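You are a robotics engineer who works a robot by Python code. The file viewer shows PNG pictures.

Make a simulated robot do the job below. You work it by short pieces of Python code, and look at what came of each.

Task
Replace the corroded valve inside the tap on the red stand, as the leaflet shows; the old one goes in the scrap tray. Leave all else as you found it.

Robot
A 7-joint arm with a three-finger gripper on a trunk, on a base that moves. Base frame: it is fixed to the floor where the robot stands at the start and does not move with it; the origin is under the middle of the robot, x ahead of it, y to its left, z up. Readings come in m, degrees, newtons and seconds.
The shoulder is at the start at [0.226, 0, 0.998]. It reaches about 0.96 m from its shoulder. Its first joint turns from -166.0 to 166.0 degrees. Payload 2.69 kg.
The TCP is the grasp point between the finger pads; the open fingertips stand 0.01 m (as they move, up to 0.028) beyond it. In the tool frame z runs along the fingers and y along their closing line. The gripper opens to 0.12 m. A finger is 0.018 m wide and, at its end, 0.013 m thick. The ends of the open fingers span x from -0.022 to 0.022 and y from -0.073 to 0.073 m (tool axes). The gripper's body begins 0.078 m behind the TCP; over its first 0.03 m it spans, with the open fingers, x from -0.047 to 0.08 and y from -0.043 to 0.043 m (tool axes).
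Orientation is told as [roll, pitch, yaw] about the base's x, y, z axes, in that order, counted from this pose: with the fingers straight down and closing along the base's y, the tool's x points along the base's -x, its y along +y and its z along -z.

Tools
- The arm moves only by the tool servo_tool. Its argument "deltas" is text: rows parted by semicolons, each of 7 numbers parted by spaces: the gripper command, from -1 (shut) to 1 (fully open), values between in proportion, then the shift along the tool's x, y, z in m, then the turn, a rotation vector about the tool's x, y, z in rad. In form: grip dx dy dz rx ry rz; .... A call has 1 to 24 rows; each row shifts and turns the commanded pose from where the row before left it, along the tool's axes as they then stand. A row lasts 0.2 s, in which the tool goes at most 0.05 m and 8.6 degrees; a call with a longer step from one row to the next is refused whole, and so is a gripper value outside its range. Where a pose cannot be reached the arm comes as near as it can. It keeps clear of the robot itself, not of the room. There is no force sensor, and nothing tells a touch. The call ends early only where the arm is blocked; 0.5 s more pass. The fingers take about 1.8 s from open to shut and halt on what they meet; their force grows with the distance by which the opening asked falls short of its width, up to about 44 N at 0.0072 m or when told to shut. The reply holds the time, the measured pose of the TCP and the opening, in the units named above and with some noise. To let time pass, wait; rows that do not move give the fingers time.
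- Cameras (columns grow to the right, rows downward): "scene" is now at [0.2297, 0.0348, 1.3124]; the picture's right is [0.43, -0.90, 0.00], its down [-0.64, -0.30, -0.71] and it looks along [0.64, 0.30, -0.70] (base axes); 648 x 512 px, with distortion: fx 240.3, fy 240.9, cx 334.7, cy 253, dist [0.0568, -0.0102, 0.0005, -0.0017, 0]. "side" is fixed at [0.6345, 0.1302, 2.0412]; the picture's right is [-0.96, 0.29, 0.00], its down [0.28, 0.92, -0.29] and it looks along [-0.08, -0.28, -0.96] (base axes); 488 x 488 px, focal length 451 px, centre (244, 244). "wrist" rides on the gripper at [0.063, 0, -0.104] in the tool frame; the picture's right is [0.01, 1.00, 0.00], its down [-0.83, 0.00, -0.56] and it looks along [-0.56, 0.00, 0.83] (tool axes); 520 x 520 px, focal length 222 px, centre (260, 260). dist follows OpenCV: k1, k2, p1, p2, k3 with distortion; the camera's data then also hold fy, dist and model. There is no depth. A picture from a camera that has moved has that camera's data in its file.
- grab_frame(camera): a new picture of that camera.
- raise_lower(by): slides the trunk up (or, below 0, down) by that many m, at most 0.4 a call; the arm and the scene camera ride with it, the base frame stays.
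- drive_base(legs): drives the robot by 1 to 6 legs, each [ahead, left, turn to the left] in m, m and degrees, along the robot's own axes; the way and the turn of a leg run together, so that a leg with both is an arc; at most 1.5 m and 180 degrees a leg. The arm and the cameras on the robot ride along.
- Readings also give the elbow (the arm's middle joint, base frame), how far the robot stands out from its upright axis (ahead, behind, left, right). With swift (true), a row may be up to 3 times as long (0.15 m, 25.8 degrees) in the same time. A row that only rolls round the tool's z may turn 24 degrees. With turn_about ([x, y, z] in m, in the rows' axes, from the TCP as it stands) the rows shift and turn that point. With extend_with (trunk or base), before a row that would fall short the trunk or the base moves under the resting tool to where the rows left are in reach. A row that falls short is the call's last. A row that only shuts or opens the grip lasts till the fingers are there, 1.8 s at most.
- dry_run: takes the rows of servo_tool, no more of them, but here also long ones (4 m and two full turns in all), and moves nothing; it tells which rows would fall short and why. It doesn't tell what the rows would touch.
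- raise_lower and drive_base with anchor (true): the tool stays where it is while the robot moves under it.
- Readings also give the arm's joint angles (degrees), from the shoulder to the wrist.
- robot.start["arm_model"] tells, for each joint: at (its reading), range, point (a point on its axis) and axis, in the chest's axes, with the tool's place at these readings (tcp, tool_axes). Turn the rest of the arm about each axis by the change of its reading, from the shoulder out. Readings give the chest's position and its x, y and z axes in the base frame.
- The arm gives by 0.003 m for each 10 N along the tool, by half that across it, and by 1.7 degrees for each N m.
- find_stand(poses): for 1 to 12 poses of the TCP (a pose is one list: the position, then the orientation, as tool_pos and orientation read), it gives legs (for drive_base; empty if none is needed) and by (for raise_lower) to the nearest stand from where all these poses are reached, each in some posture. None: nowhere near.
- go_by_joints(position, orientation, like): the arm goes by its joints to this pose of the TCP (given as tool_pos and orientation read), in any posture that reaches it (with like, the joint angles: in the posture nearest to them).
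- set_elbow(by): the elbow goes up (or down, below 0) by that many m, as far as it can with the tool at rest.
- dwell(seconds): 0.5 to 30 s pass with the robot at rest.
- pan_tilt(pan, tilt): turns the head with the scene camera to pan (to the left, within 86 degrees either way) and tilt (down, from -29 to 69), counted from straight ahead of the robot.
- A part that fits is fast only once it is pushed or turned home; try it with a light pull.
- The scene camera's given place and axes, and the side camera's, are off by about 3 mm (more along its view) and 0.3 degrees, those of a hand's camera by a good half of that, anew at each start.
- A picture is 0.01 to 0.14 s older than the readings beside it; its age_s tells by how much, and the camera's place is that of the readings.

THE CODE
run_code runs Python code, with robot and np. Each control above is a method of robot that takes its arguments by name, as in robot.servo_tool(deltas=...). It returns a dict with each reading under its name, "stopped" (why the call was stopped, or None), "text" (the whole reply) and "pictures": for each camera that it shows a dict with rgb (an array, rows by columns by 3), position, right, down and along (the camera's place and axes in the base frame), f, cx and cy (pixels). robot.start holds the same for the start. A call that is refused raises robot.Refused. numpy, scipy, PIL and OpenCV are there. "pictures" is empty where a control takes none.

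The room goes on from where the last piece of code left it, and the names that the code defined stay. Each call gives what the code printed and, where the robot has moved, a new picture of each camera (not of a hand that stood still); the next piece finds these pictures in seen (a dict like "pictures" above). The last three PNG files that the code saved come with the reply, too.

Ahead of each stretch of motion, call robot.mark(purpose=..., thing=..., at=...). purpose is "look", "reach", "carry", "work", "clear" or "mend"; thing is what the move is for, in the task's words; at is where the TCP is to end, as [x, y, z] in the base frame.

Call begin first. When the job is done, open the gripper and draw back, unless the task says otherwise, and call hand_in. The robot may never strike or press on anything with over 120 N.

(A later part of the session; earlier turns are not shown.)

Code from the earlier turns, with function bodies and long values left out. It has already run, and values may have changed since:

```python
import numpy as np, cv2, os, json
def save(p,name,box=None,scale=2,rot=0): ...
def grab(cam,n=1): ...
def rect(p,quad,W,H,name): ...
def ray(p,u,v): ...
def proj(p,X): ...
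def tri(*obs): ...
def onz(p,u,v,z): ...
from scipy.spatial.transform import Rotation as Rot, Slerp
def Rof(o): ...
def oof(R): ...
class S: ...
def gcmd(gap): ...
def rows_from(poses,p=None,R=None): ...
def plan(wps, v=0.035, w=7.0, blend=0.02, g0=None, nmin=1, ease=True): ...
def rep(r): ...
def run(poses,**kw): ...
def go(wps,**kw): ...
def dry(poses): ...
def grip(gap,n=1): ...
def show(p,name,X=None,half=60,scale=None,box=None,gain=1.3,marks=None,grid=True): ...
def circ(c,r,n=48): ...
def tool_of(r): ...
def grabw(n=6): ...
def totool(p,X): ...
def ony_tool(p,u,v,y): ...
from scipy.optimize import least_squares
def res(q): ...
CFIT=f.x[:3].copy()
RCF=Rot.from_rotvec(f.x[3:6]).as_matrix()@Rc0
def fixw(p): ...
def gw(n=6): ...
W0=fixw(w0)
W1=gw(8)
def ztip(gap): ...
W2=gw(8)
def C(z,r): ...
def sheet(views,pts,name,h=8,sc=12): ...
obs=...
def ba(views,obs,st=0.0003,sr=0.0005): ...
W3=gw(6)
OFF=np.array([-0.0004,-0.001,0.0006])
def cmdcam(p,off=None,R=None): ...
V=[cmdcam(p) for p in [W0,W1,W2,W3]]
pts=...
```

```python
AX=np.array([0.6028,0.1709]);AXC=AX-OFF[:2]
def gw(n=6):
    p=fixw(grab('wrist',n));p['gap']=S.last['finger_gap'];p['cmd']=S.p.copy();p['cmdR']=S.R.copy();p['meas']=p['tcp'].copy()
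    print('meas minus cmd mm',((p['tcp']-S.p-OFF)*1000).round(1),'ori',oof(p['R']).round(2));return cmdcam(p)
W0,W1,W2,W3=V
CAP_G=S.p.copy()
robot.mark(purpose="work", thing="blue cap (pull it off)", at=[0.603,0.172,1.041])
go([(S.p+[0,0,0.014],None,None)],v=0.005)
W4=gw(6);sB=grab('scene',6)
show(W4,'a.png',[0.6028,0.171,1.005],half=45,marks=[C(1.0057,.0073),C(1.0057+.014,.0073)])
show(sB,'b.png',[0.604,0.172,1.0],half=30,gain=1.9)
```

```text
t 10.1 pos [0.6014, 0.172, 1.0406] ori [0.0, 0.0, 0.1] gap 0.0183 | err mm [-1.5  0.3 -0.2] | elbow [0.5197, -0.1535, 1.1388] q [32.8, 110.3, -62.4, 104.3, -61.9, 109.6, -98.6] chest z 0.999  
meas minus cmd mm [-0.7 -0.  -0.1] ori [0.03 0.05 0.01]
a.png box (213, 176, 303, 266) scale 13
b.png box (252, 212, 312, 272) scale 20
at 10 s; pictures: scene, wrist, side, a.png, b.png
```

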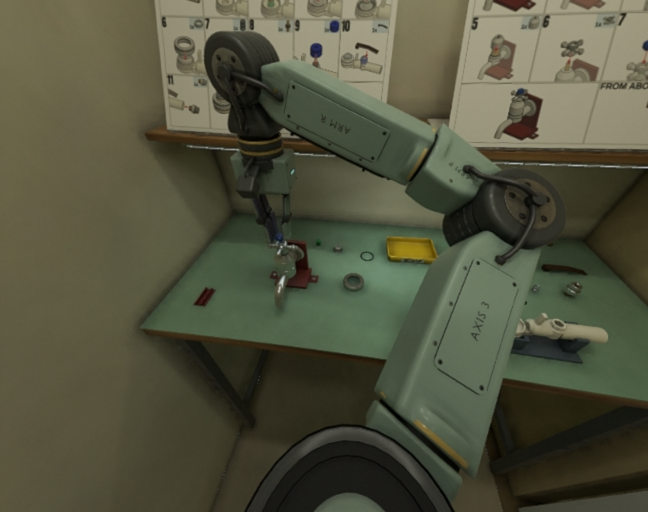

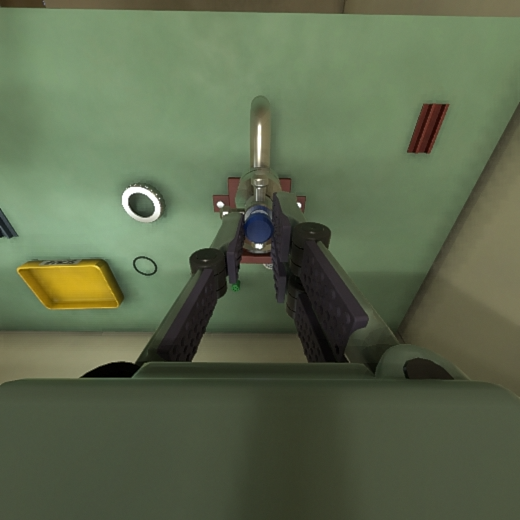

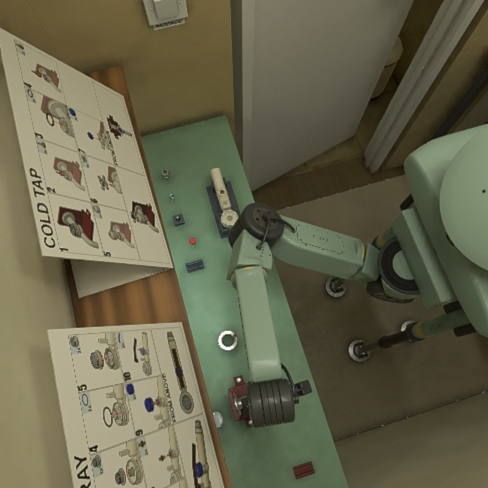

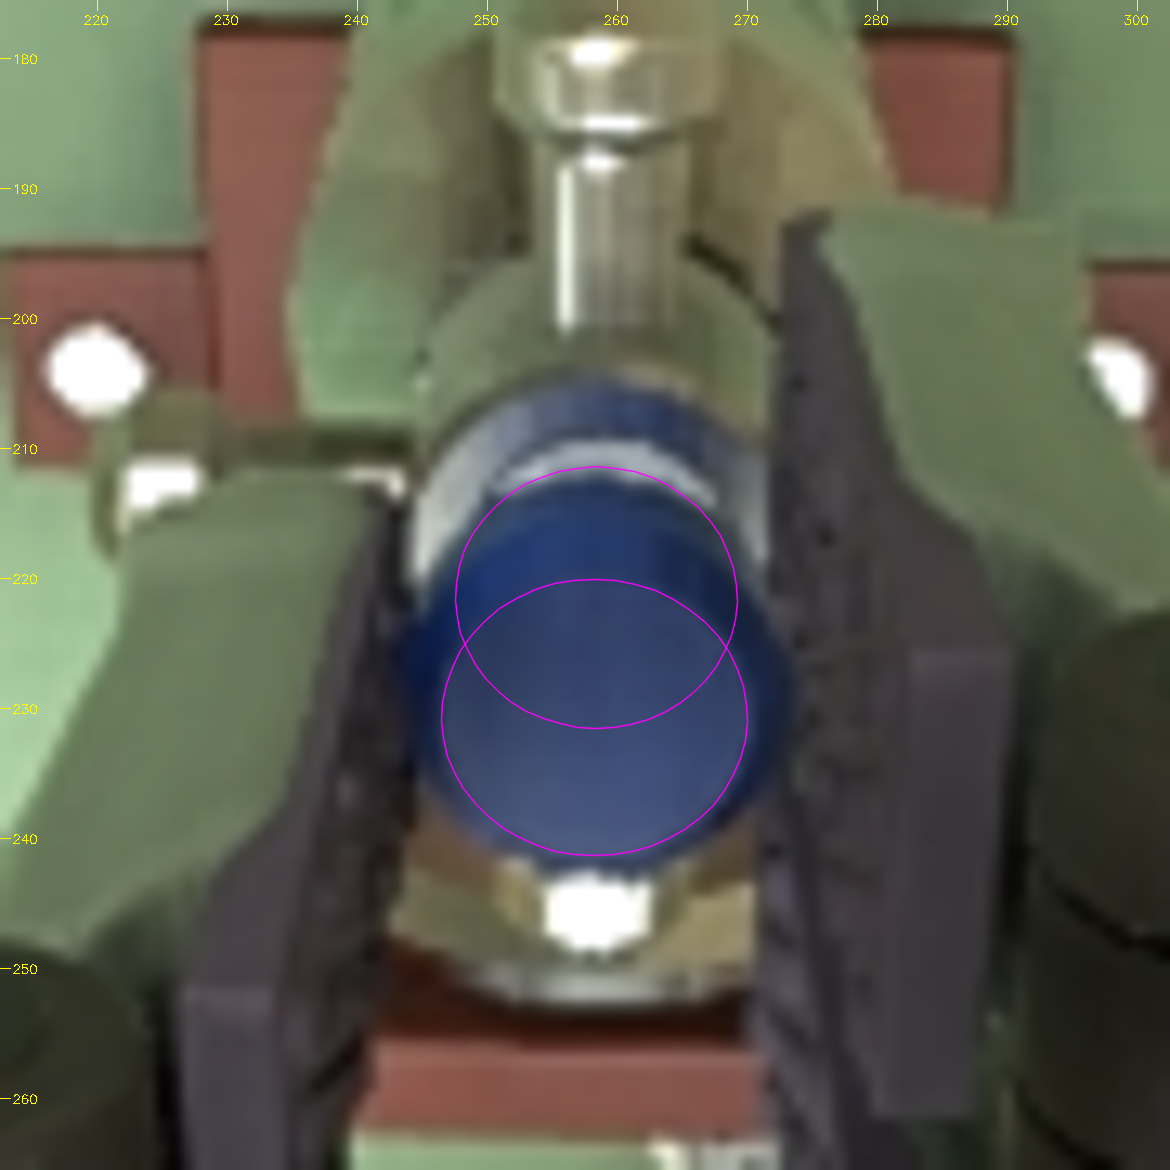

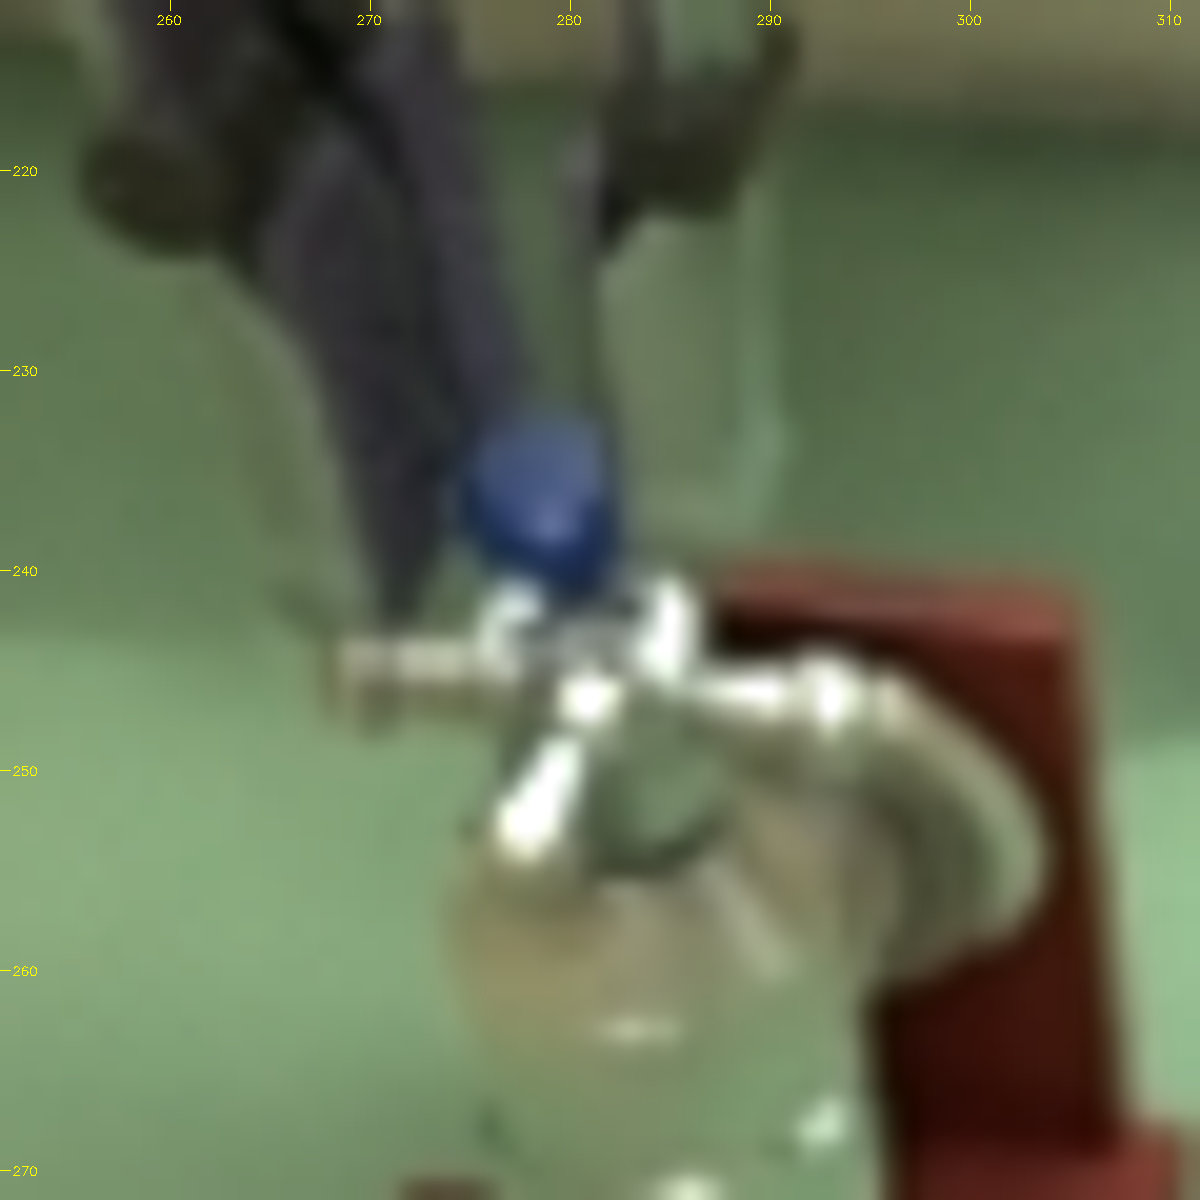

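```python
CAP_T=np.array([0.525,0.275,0.8822])
robot.mark(purpose="carry", thing="blue cap (lay it aside)", at=list(CAP_T))
go([([0.59,0.19,1.05],),([0.525,0.275,1.02],),([0.525,0.275,0.894],)],v=0.035,blend=0.04)
W5=gw(6);sB=grab('scene',6)
show(W5,'a.png',[0.525,0.274,0.87],half=45)
show(sB,'b.png',[0.525,0.274,0.87],half=30,gain=1.9)
```

```text
t 12.5 pos [0.5237, 0.2748, 0.8919] ori [0.0, 0.0, 0.1] gap 0.0183 | err mm [-1.3 -0.2 -2.1] | elbow [0.5619, -0.0868, 1.11] q [20.0, 106.6, -79.0, 119.2, -70.3, 91.2, -79.1] chest z 0.9987  
meas minus cmd mm [-0.7 -0.4 -2.2] ori [-0.04  0.    0.08]
a.png box (212, 184, 302, 274) scale 13
b.png box (204, 276, 264, 336) scale 20
at 13 s; pictures: scene, wrist, side, a.png, b.png
```

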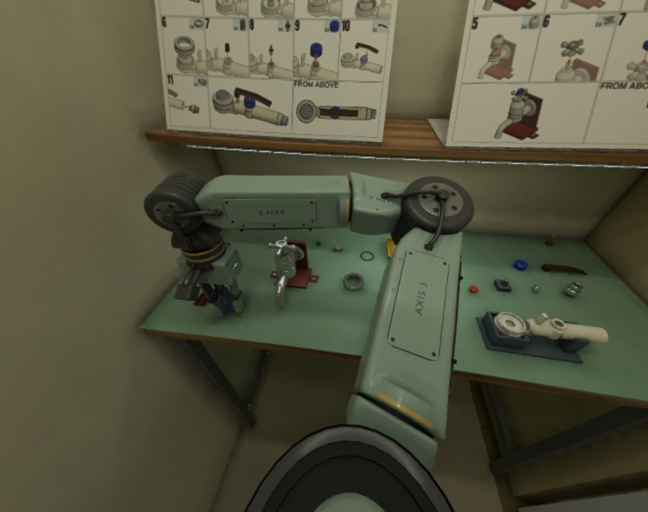

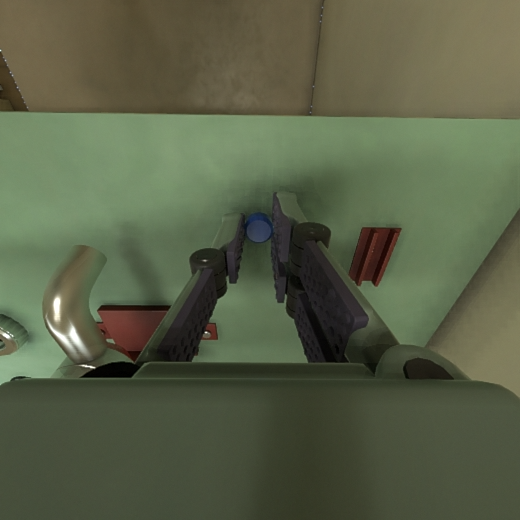

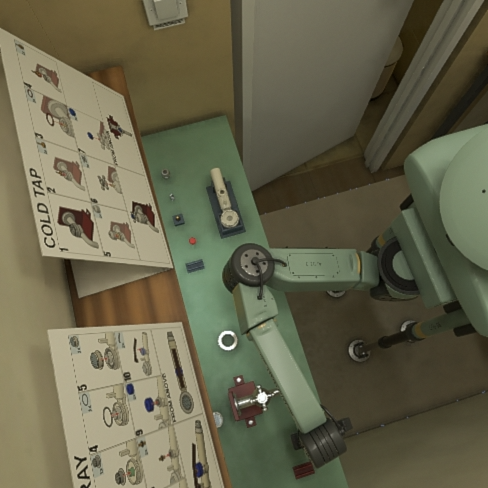

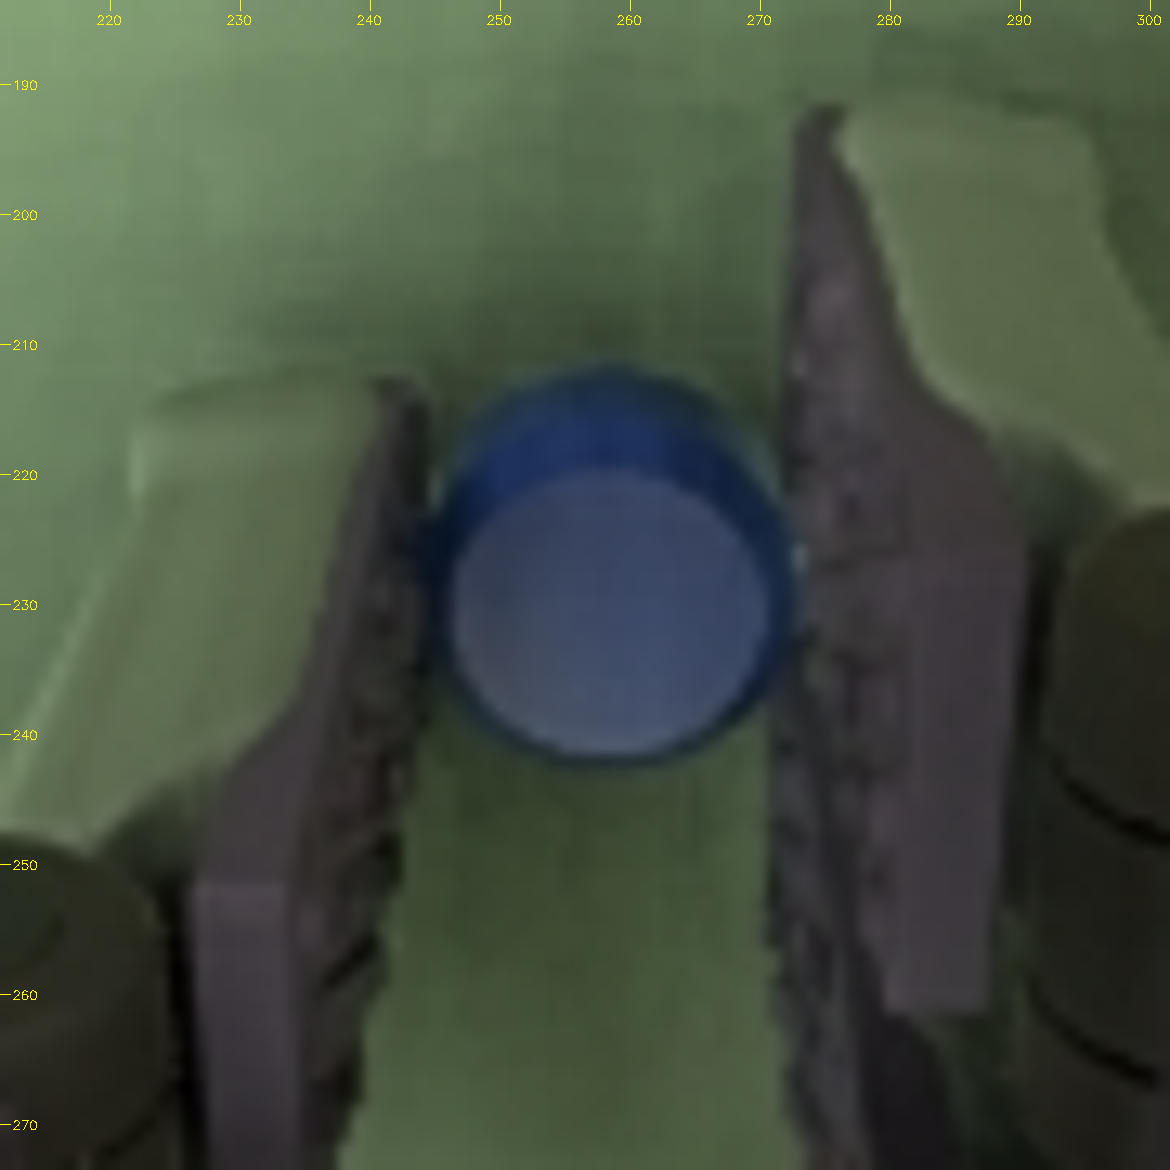

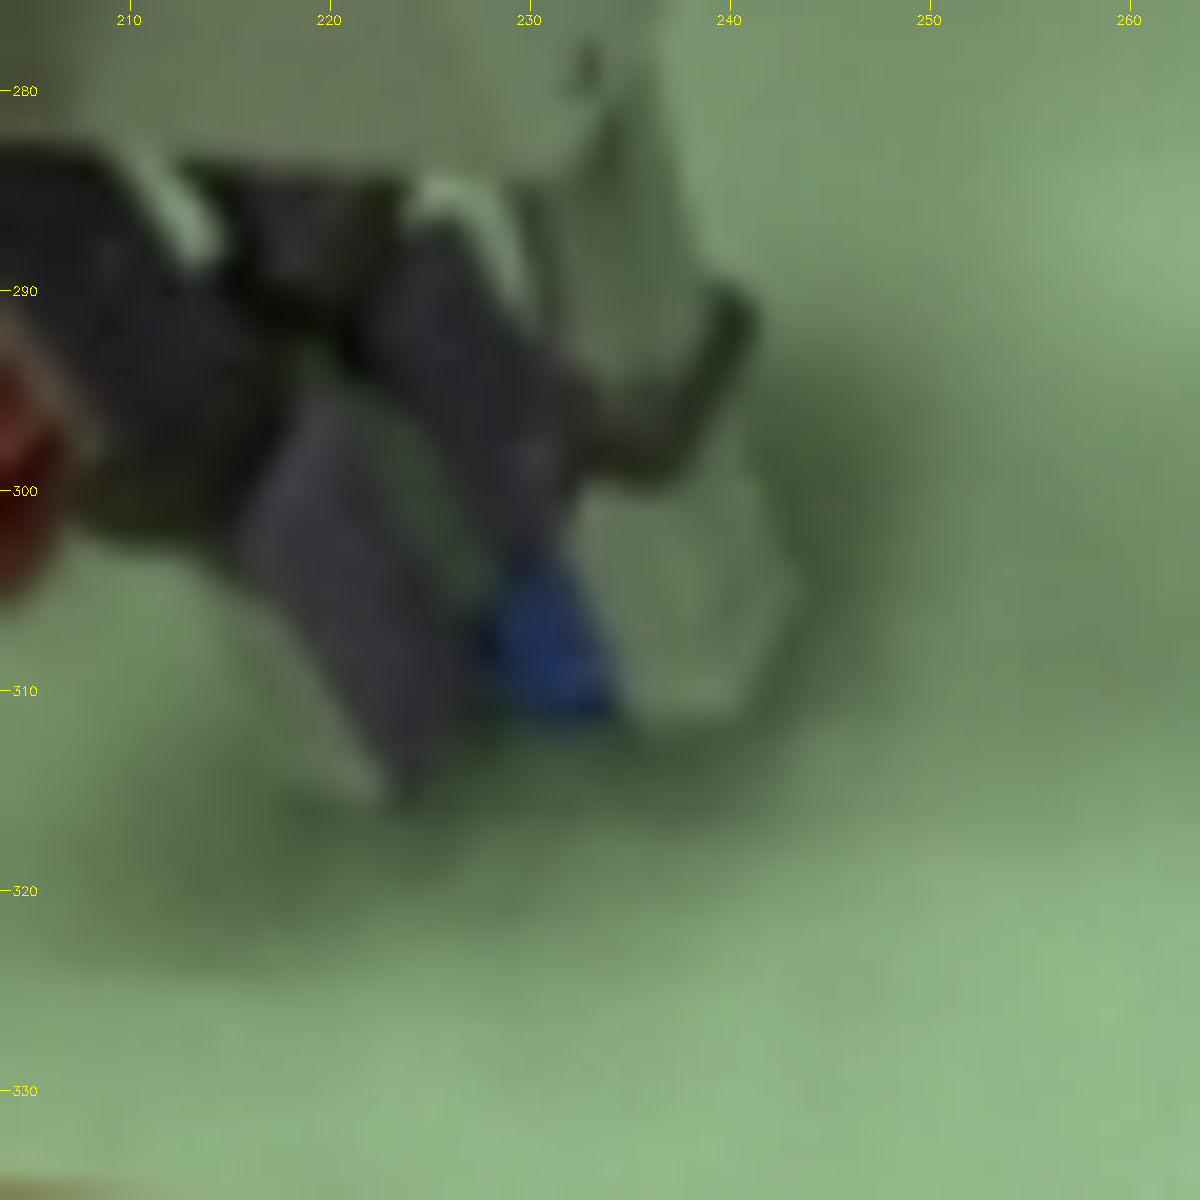

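```python
from scipy.ndimage import map_coordinates
W2=cmdcam(W2,off=OFF+[-0.00017,0.0001,-0.00055]);W3=cmdcam(W3,off=OFF+[0.0003,0,0.00036])
LM=[('baseN+',[0.6089,0.2106,0.8574],W2),('baseN-',[0.6088,0.1313,0.8582],W2),('tabN-',[0.6309,0.1091,0.8525],W3),('tab+',[0.6323,0.2328,0.8520],W3),
('rackN-',[0.5304,0.3467,0.8522],W3),('rackN+',[0.5302,0.3745,0.8525],W3),('rackF-',[0.5778,0.3459,0.8527],W3),('rackF+',[0.5778,0.374,0.8527],W3)]
LM.append(('oring',onz(W2,145.5,265.5,0.8515),W2))
def feat(rgb): return np.stack([rgb[...,0]-rgb[...,1],rgb.mean(-1)*0.5],-1)
def locate(p,lm=None,verbose=True,rad=0.009):
    F=feat(p['rgb']);out=[]
    for name,X,ref in (lm or LM):
        X=np.array(X);r_=0.024 if name=='oring' else rad
        g=np.linspace(-r_,r_,21);G=X+np.stack(list(np.meshgrid(g,g))+[np.zeros((21,21))],-1).reshape(-1,3)
        a=proj(ref,G);b=proj(p,G)
        if b.min()<8 or b[:,0].max()>511 or b[:,1].max()>372: continue
        Fr=feat(ref['rgb']);T=np.stack([map_coordinates(Fr[...,c],[a[:,1],a[:,0]],order=1) for c in range(2)]);T-=T.mean(1,keepdims=True)
        def sc(d):
            I=np.stack([map_coordinates(F[...,c],[b[:,1]+d[1],b[:,0]+d[0]],order=1) for c in range(2)]);I-=I.mean(1,keepdims=True)
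            return (T*I).sum()/np.sqrt((T*T).sum()*(I*I).sum()+1e-9)
        best=np.zeros(2)
        for st,n in [(1,5),(0.25,3),(0.08,2)]:
            c=[best+st*np.array([i,j]) for i in range(-n,n+1) for j in range(-n,n+1)];s=[sc(d) for d in c];best=c[int(np.argmax(s))]
        if max(s)>0.9: out.append((name,X,proj(p,X)+best,best,max(s)))
    if len(out)<2: print('too few landmarks',[o[0] for o in out]);return p
    def res(t):
        q=dict(p);q['position']=p['position']+t
        return np.r_[np.concatenate([(proj(q,X)-uv)/0.3 for _,X,uv,_,_ in out]),t/0.002]
    f=least_squares(res,np.zeros(3),x_scale=.001,loss='soft_l1')
    if verbose: print([(o[0],o[3].round(1).tolist()) for o in out]);print('shift mm',(f.x*1000).round(2),'rms px',(np.sqrt(np.mean(f.fun[:-3]**2))*0.3).round(2),'sd',(np.sqrt(np.diag(np.linalg.inv(f.jac.T@f.jac)))*1000).round(1))
    q=dict(p);q['position']=p['position']+f.x;q['tcp']=p['tcp']+f.x;return q
for p in [W1,W2,W3,W4,W5]: _=locate(p)
```

```text
[('baseN+', [0.1, 0.1]), ('tab+', [-0.4, 0.2]), ('rackN-', [-0.4, 0.0]), ('rackN+', [-0.8, 0.1]), ('rackF-', [-0.2, 0.0]), ('rackF+', [-0.7, 0.2])]
shift mm [-0.28  0.33  0.54] rms px 0.19 sd [0.3 0.4 0.8]
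[('baseN+', [0.0, 0.0]), ('baseN-', [0.0, 0.0]), ('tabN-', [0.0, -0.5]), ('rackN-', [-0.4, 0.1]), ('rackN+', [-0.5, -0.1]), ('rackF-', [-0.2, -0.2]), ('rackF+', [-0.4, -0.2]), ('oring', [0.0, 0.0])]
shift mm [0.05 0.11 0.54] rms px 0.14 sd [0.1 0.2 0.3]
[('baseN+', [0.2, 0.3]), ('baseN-', [0.2, 0.3]), ('tabN-', [0.0, 0.0]), ('tab+', [0.0, 0.0]), ('rackN-', [0.0, 0.0]), ('rackN+', [0.0, 0.0]), ('rackF-', [0.0, 0.0]), ('rackF+', [0.0, 0.0]), ('oring', [-0.1, 0.5])]
shift mm [-0.08 -0.01 -0.12] rms px 0.15 sd [0.1 0.2 0.3]
[('baseN+', [0.2, 1.3]), ('baseN-', [0.2, 1.2]), ('tabN-', [0.3, 0.7]), ('tab+', [0.0, 0.8]), ('rackN-', [-0.7, 1.8]), ('rackN+', [-0.8, 1.8]), ('rackF-', [-0.5, 1.5]), ('rackF+', [-0.7, 1.3]), ('oring', [0.3, 0.8])]
shift mm [-1.55 -0.18  0.39] rms px 0.15 sd [0.1 0.2 0.3]
[('baseN-', [1.2, 1.2]), ('rackN-', [1.5, 0.9]), ('rackN+', [1.6, 1.0]), ('rackF+', [0.4, 3.9])]
shift mm [-0.66 -1.   -0.55] rms px 1.07 sd [0.2 0.2 0.2]
at 13 s; pictures: none, as the robot has not moved
```

```python
LM=[l for l in LM if l[0]!='rackF+']
CAP_T=np.array([0.525,0.275,0.8828])
go([(CAP_T,)],v=0.006)
W6=gw(4);W6=locate(W6)
robot.mark(purpose="clear", thing="blue cap", at=list(CAP_T))
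run([(S.p.copy(),S.R.copy(),gcmd(g)) for g in (0.018,0.024,0.030)])
W7=gw(4);W7=locate(W7)
show(W6,'a.png',box=(225,195,295,265),gain=1.8)
show(W7,'b.png',box=(225,195,295,265),gain=1.8)
```

```text
t 13.6 pos [0.5229, 0.2745, 0.8832] ori [-0.1, 0.0, 0.1] gap 0.0183 | err mm [-2.1 -0.5  0.4] | elbow [0.5613, -0.0825, 1.1043] q [19.8, 106.0, -80.0, 119.6, -71.2, 90.6, -78.8] chest z 0.9988  
meas minus cmd mm [-0.6 -0.2  0.9] ori [-0.07 -0.03  0.05]
[('baseN-', [2.6, -1.3]), ('rackN-', [-0.6, -0.2]), ('rackN+', [-0.9, -0.2])]
shift mm [-0.78 -0.64  1.91] rms px 0.13 sd [0.2 0.1 0.2]
t 14.8 pos [0.5231, 0.2744, 0.8831] ori [-0.2, 0.0, 0.1] gap 0.0297 | err mm [-1.9 -0.6  0.3] | elbow [0.5613, -0.0825, 1.1043] q [19.8, 106.0, -80.2, 119.6, -71.3, 90.5, -78.8] chest z 0.9987  
meas minus cmd mm [-1.8  0.6  0.3] ori [-0.16  0.01  0.05]
[('baseN-', [1.0, 0.0]), ('tab+', [-0.3, 1.1]), ('rackN-', [0.2, 1.0]), ('rackN+', [0.3, 0.8])]
shift mm [-0.64 -0.38  0.  ] rms px 0.43 sd [0.2 0.2 0.3]
a.png box (225, 195, 295, 265) scale 17
b.png box (225, 195, 295, 265) scale 17
at 15 s; pictures: scene, wrist, side, a.png, b.png
```

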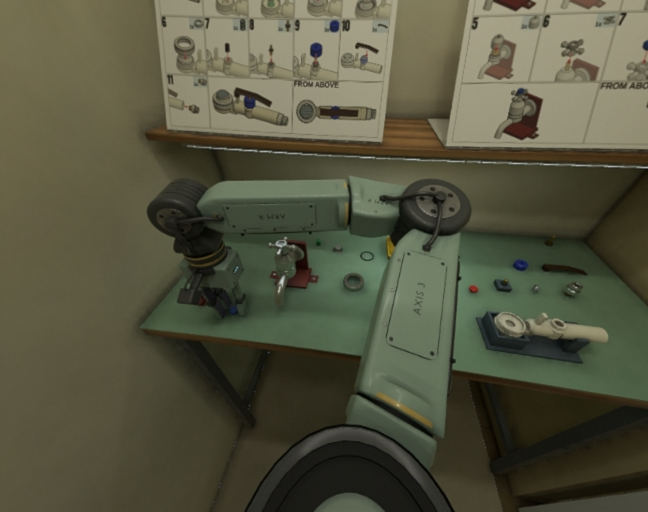

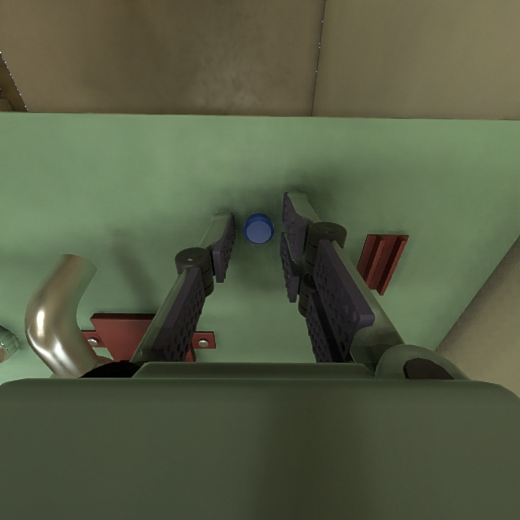

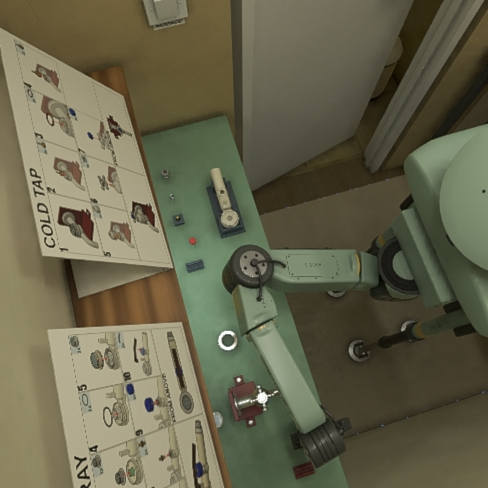

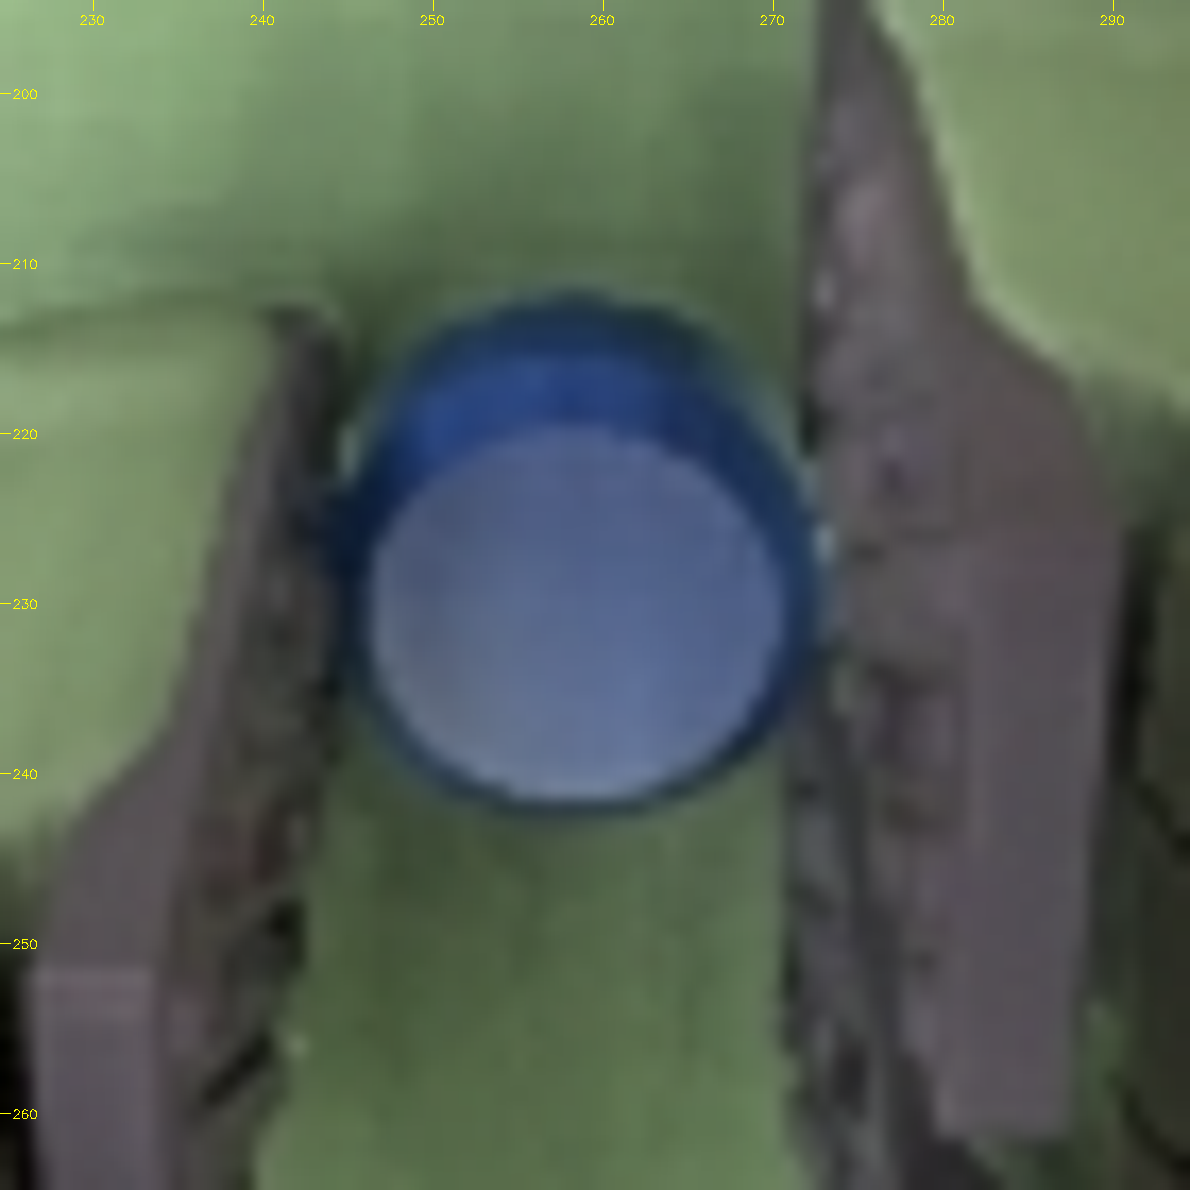

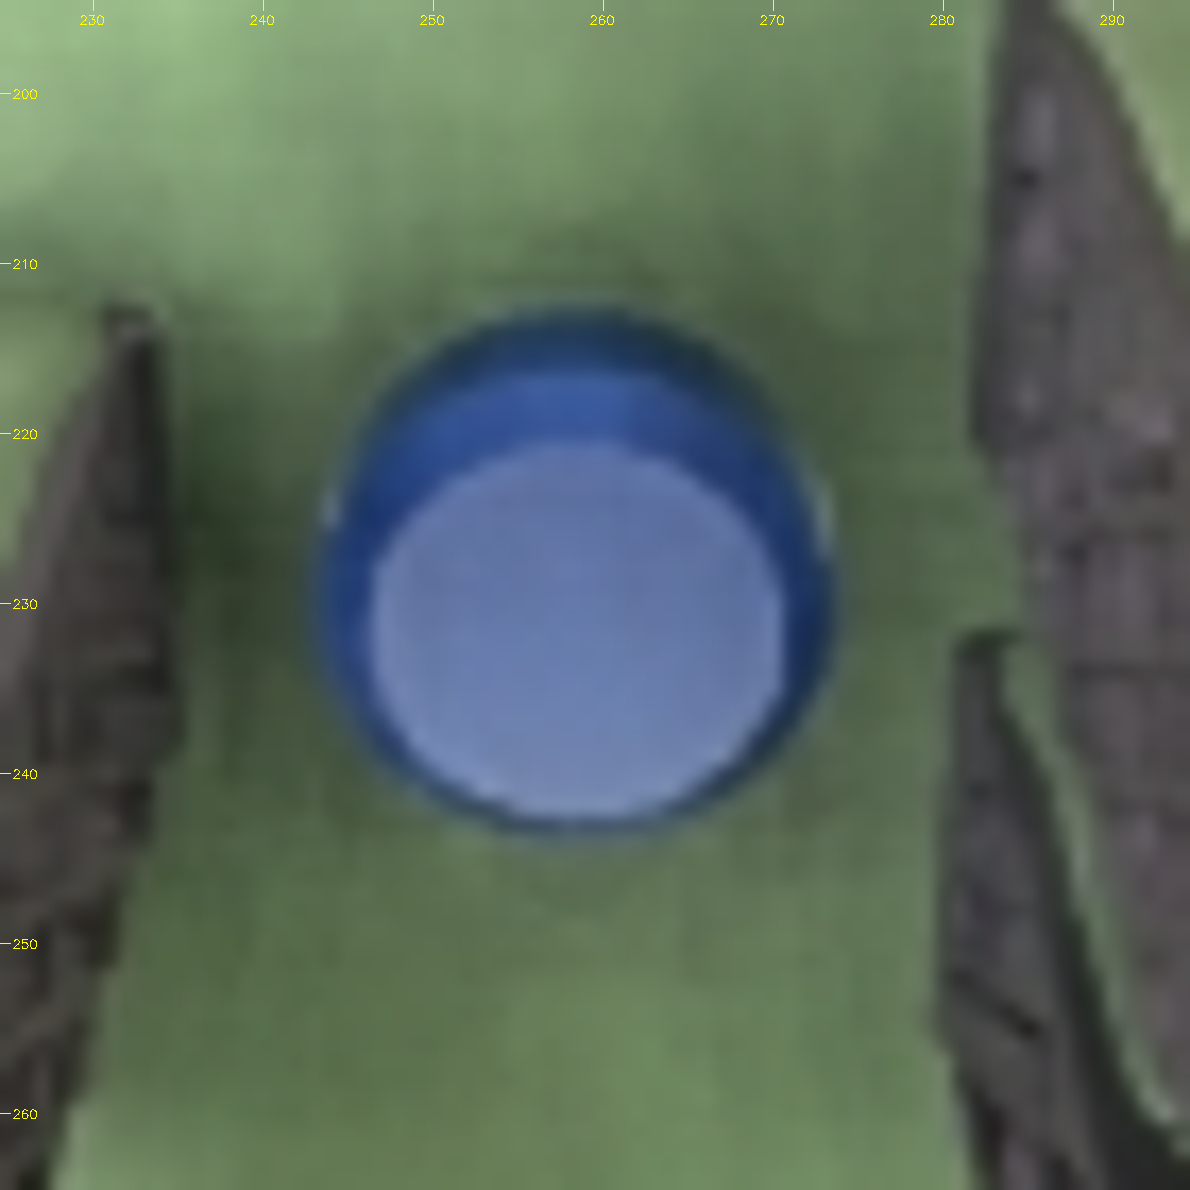

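```python
robot.mark(purpose="reach", thing="cross handle of the tap", at=[0.603,0.171,1.009])
go([([0.525,0.275,0.93],None,0.034),([0.535,0.265,1.03],None,0.055),([0.6032,0.1712,1.04],None,0.074),([0.6032,0.1712,1.028],None,0.074)],v=0.035,blend=0.035)
W8=locate(gw(6));sB=grab('scene',6)
show(W8,'a.png',[0.6028,0.171,0.99],half=60,marks=[C(0.998,.011),C(0.990,.0295)])
```

```text
t 17.3 pos [0.602, 0.171, 1.0276] ori [0.0, 0.1, 0.1] gap 0.0743 | err mm [-1.2 -0.2 -0.4] | elbow [0.5204, -0.1582, 1.1325] q [33.6, 109.8, -63.4, 105.9, -62.3, 108.1, -98.7] chest z 0.9985  
meas minus cmd mm [-1.  -0.7  0.3] ori [ 0.14 -0.05  0.2 ]
[('baseN+', [0.8, 2.1]), ('baseN-', [1.1, 2.0]), ('tabN-', [1.1, 1.5]), ('tab+', [0.3, 1.3]), ('rackN-', [-0.6, 2.7]), ('rackN+', [-0.8, 2.6]), ('rackF-', [-0.4, 2.1])]
shift mm [-2.25 -0.97  0.82] rms px 0.14 sd [0.1 0.2 0.3]
a.png box (200, 162, 320, 282) scale 10
at 17 s; pictures: scene, wrist, side, a.png
```

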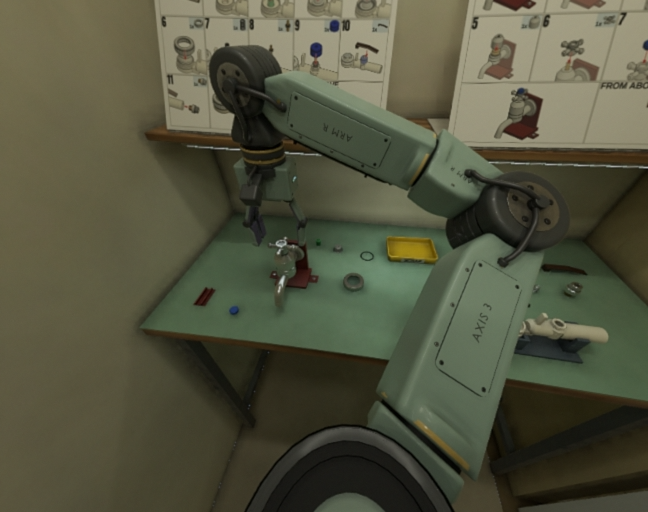

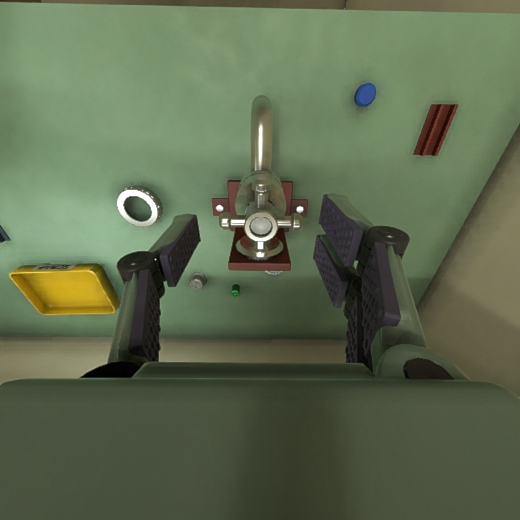

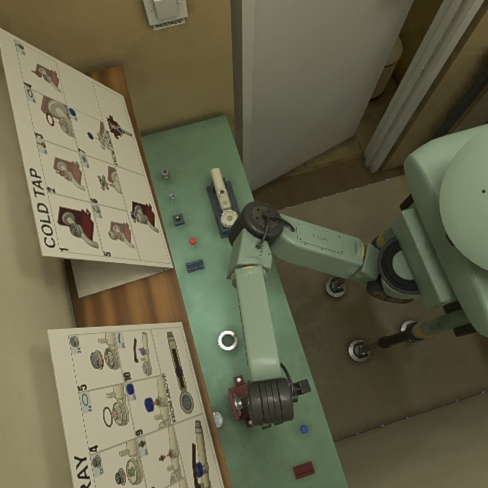

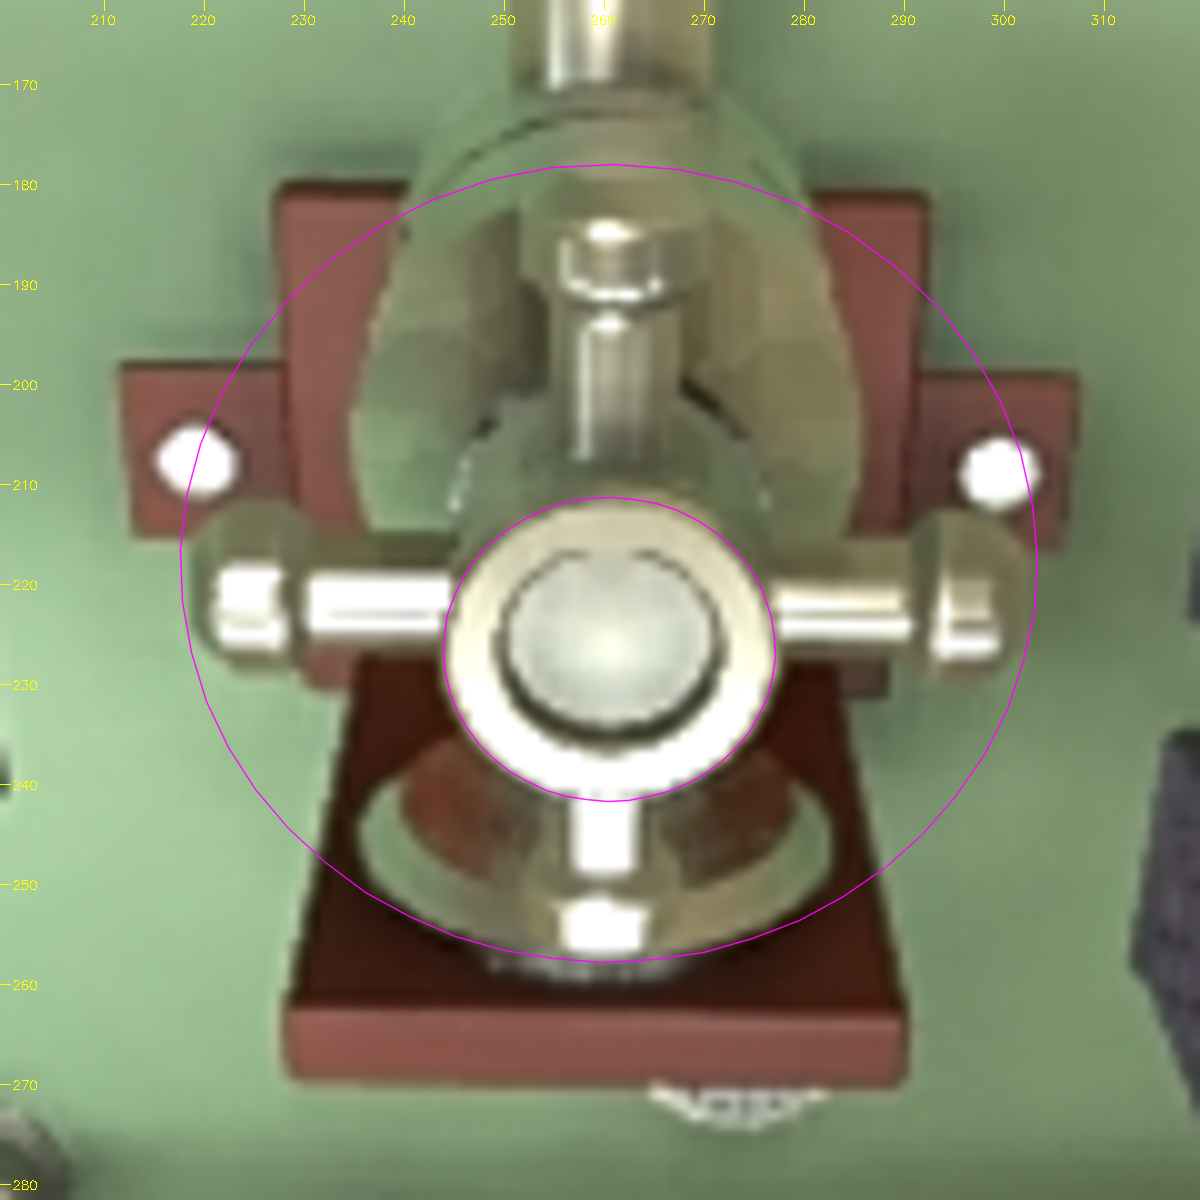

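```python
for l in S.log: print(l['time'],l['tool_pos'],l['robot x, y, heading'],l['chest position'],l['trunk travel left (down, up)'])
am=robot.start['arm_model']
def fk(q,chest=None):
    T=np.eye(4);pts=[]
    for i in range(7):
        a=np.array(am['axis'][i]);p=np.array(am['point'][i]);pts.append((T@np.r_[p,1])[:3])
        R=Rot.from_rotvec(a/np.linalg.norm(a)*np.radians(q[i]-am['at'][i])).as_matrix();M=np.eye(4);M[:3,:3]=R;M[:3,3]=p-R@p;T=T@M
    c=np.array([0.1262,0.0003,0.9983]) if chest is None else np.array(chest)
    return (T@np.r_[am['tcp'],1])[:3]+c,T[:3,:3]@np.array(am['tool_axes']).T,np.array(pts)+c
for l in S.log: print(((fk(l['joint angles'],l['chest position'])[0]-l['tool_pos'])*1000).round(1))
W8b=locate(gw(4))
```

```text
4.7 [0.5448, 0.2011, 1.055] [-0.0011, 0.0015, 0.3] [0.1261, 0.0002, 0.9982] [-0.575, 0.038]
6.1 [0.6021, 0.1728, 1.0432] [-0.0011, 0.0015, 0.3] [0.127, -0.0017, 0.999] [-0.575, 0.038]
7.8 [0.6042, 0.172, 1.0259] [-0.0011, 0.0015, 0.3] [0.1269, -0.0017, 0.999] [-0.575, 0.038]
8.8 [0.604, 0.1713, 1.026] [-0.0011, 0.0015, 0.3] [0.1269, -0.0017, 0.999] [-0.575, 0.038]
10.1 [0.6014, 0.172, 1.0406] [-0.0011, 0.0015, 0.3] [0.1269, -0.0017, 0.999] [-0.575, 0.038]
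12.5 [0.5237, 0.2748, 0.8919] [-0.0011, 0.0015, 0.3] [0.1269, -0.0017, 0.9987] [-0.575, 0.038]
13.6 [0.5229, 0.2745, 0.8832] [-0.0011, 0.0015, 0.3] [0.1267, -0.0019, 0.9988] [-0.575, 0.038]
14.8 [0.5231, 0.2744, 0.8831] [-0.0011, 0.0015, 0.3] [0.1269, -0.0017, 0.9987] [-0.575, 0.038]
17.3 [0.602, 0.171, 1.0276] [-0.0011, 0.0015, 0.3] [0.127, -0.0018, 0.9985] [-0.575, 0.038]
[ 0.6 -1.1 -0.5]
[ 1.4 -2.2  0. ]
[ 0.1 -1.6 -0.5]
[ 0.4 -0.7  0. ]
[ 1.6 -2.  -0.4]
[ 1.7 -2.  -0.1]
[ 1.9 -1.3 -0.1]
[ 2.4 -1.1 -1.3]
[ 0.6 -2.   0.3]
meas minus cmd mm [-1.  -0.7  0.3] ori [ 0.14 -0.05  0.2 ]
[('baseN+', [0.8, 2.1]), ('baseN-', [1.1, 2.0]), ('tabN-', [1.1, 1.5]), ('tab+', [0.3, 1.3]), ('rackN-', [-0.6, 2.7]), ('rackN+', [-0.8, 2.6]), ('rackF-', [-0.4, 2.1])]
shift mm [-2.25 -0.97  0.82] rms px 0.14 sd [0.1 0.2 0.3]
at 17 s; pictures: none, as the robot has not moved
```

```python
print(onz(W8,228,262.3,0.9502),onz(W8,290.3,263,0.9502),onz(W8,228.8,269.6,0.9502),onz(W8,290.2,270.2,0.9502))
print(tri((W8,228,262.3),(W1,210.7,287.9)),tri((W8,290.2,270.2),(W1,261.3,293.3),(W0,215.2,331.5)))
LM+=[('pl-',onz(W8,228.5,266,0.9505),W8),('pl+',onz(W8,290.3,266.7,0.9505),W8)]
def locate(p,lm=None,verbose=True,rad=0.009):
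    F=feat(p['rgb']);out=[]
    for name,X,ref in (lm or LM):
        X=np.array(X);r_=0.024 if name=='oring' else (0.0055 if name.startswith('pl') else rad)
        g=np.linspace(-r_,r_,21);G=X+np.stack(list(np.meshgrid(g,g))+[np.zeros((21,21))],-1).reshape(-1,3)
        a=proj(ref,G);b=proj(p,G)
        if b.min()<8 or b[:,0].max()>511 or b[:,1].max()>372: continue
        Fr=feat(ref['rgb']);T=np.stack([map_coordinates(Fr[...,c],[a[:,1],a[:,0]],order=1) for c in range(2)]);T-=T.mean(1,keepdims=True)
        def sc(d):
            I=np.stack([map_coordinates(F[...,c],[b[:,1]+d[1],b[:,0]+d[0]],order=1) for c in range(2)]);I-=I.mean(1,keepdims=True)
            return (T*I).sum()/np.sqrt((T*T).sum()*(I*I).sum()+1e-9)
        best=np.zeros(2)
        for st,n in [(1,5),(0.25,3),(0.08,2)]:
            c=[best+st*np.array([i,j]) for i in range(-n,n+1) for j in range(-n,n+1)];s=[sc(d) for d in c];best=c[int(np.argmax(s))]
        if max(s)>0.9: out.append((name,X,proj(p,X)+best,best,max(s)))
    if len(out)<2: print('too few landmarks',[o[0] for o in out]);return p
    def app(t):
        q=dict(p);dR=Rot.from_rotvec(t[3:]).as_matrix();q['tcp']=p['tcp']+t[:3];q['R']=dR@p['R'];q['position']=q['tcp']+q['R']@CFIT;q['right'],q['down'],q['along']=(RCF@q['R'].T);return q
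    def res(t):
        q=app(t)
        return np.r_[np.concatenate([(proj(q,X)-uv)/0.3 for _,X,uv,_,_ in out]),t[:3]/0.002,t[3:]/0.0015]
    f=least_squares(res,np.zeros(6),x_scale=.001,loss='soft_l1')
    q=app(f.x)
    if verbose: print([o[0] for o in out],'shift mm',(f.x[:3]*1000).round(2),'rot',np.degrees(f.x[3:]).round(2),'rms px',(np.sqrt(np.mean(f.fun[:-6]**2))*0.3).round(2),'TCP',q['tcp'].round(4))
    return q
robot.mark(purpose="reach", thing="cross handle of the tap", at=[0.604,0.172,1.009])
go([([0.6044,0.1716,1.0085],None,0.068)],v=0.008)
W9=locate(gw(4))
show(W9,'a.png',[0.6028,0.171,0.99],half=75)
```

```text
[0.6641 0.1396 0.9502] [0.6643 0.2017 0.9502] [0.6731 0.1398 0.9502] [0.6732 0.2023 0.9502]
(array([0.6654, 0.1396, 0.9486]), [0.0003, 0.0003]) (array([0.6734, 0.2024, 0.9493]), [0.0004, 0.0003, 0.0004])
t 18.9 pos [0.6046, 0.1718, 1.0062] ori [-0.1, 0.1, 0.1] gap 0.068 | err mm [ 0.2  0.2 -2.3] | elbow [0.5229, -0.1598, 1.1242] q [33.8, 108.2, -65.2, 107.6, -64.1, 106.5, -98.5] chest z 0.9985  
meas minus cmd mm [-0.4  0.2 -1. ] ori [0.01 0.11 0.17]
['baseN+', 'baseN-', 'tabN-', 'tab+', 'rackN-', 'rackN+', 'rackF-', 'pl-', 'pl+'] shift mm [-0.36  0.13 -0.33] rot [-0.   -0.03 -0.01] rms px 0.33 TCP [0.6036 0.1707 1.0088]
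a.png box (183, 156, 333, 306) scale 8
at 19 s; pictures: scene, wrist, side, a.png
```

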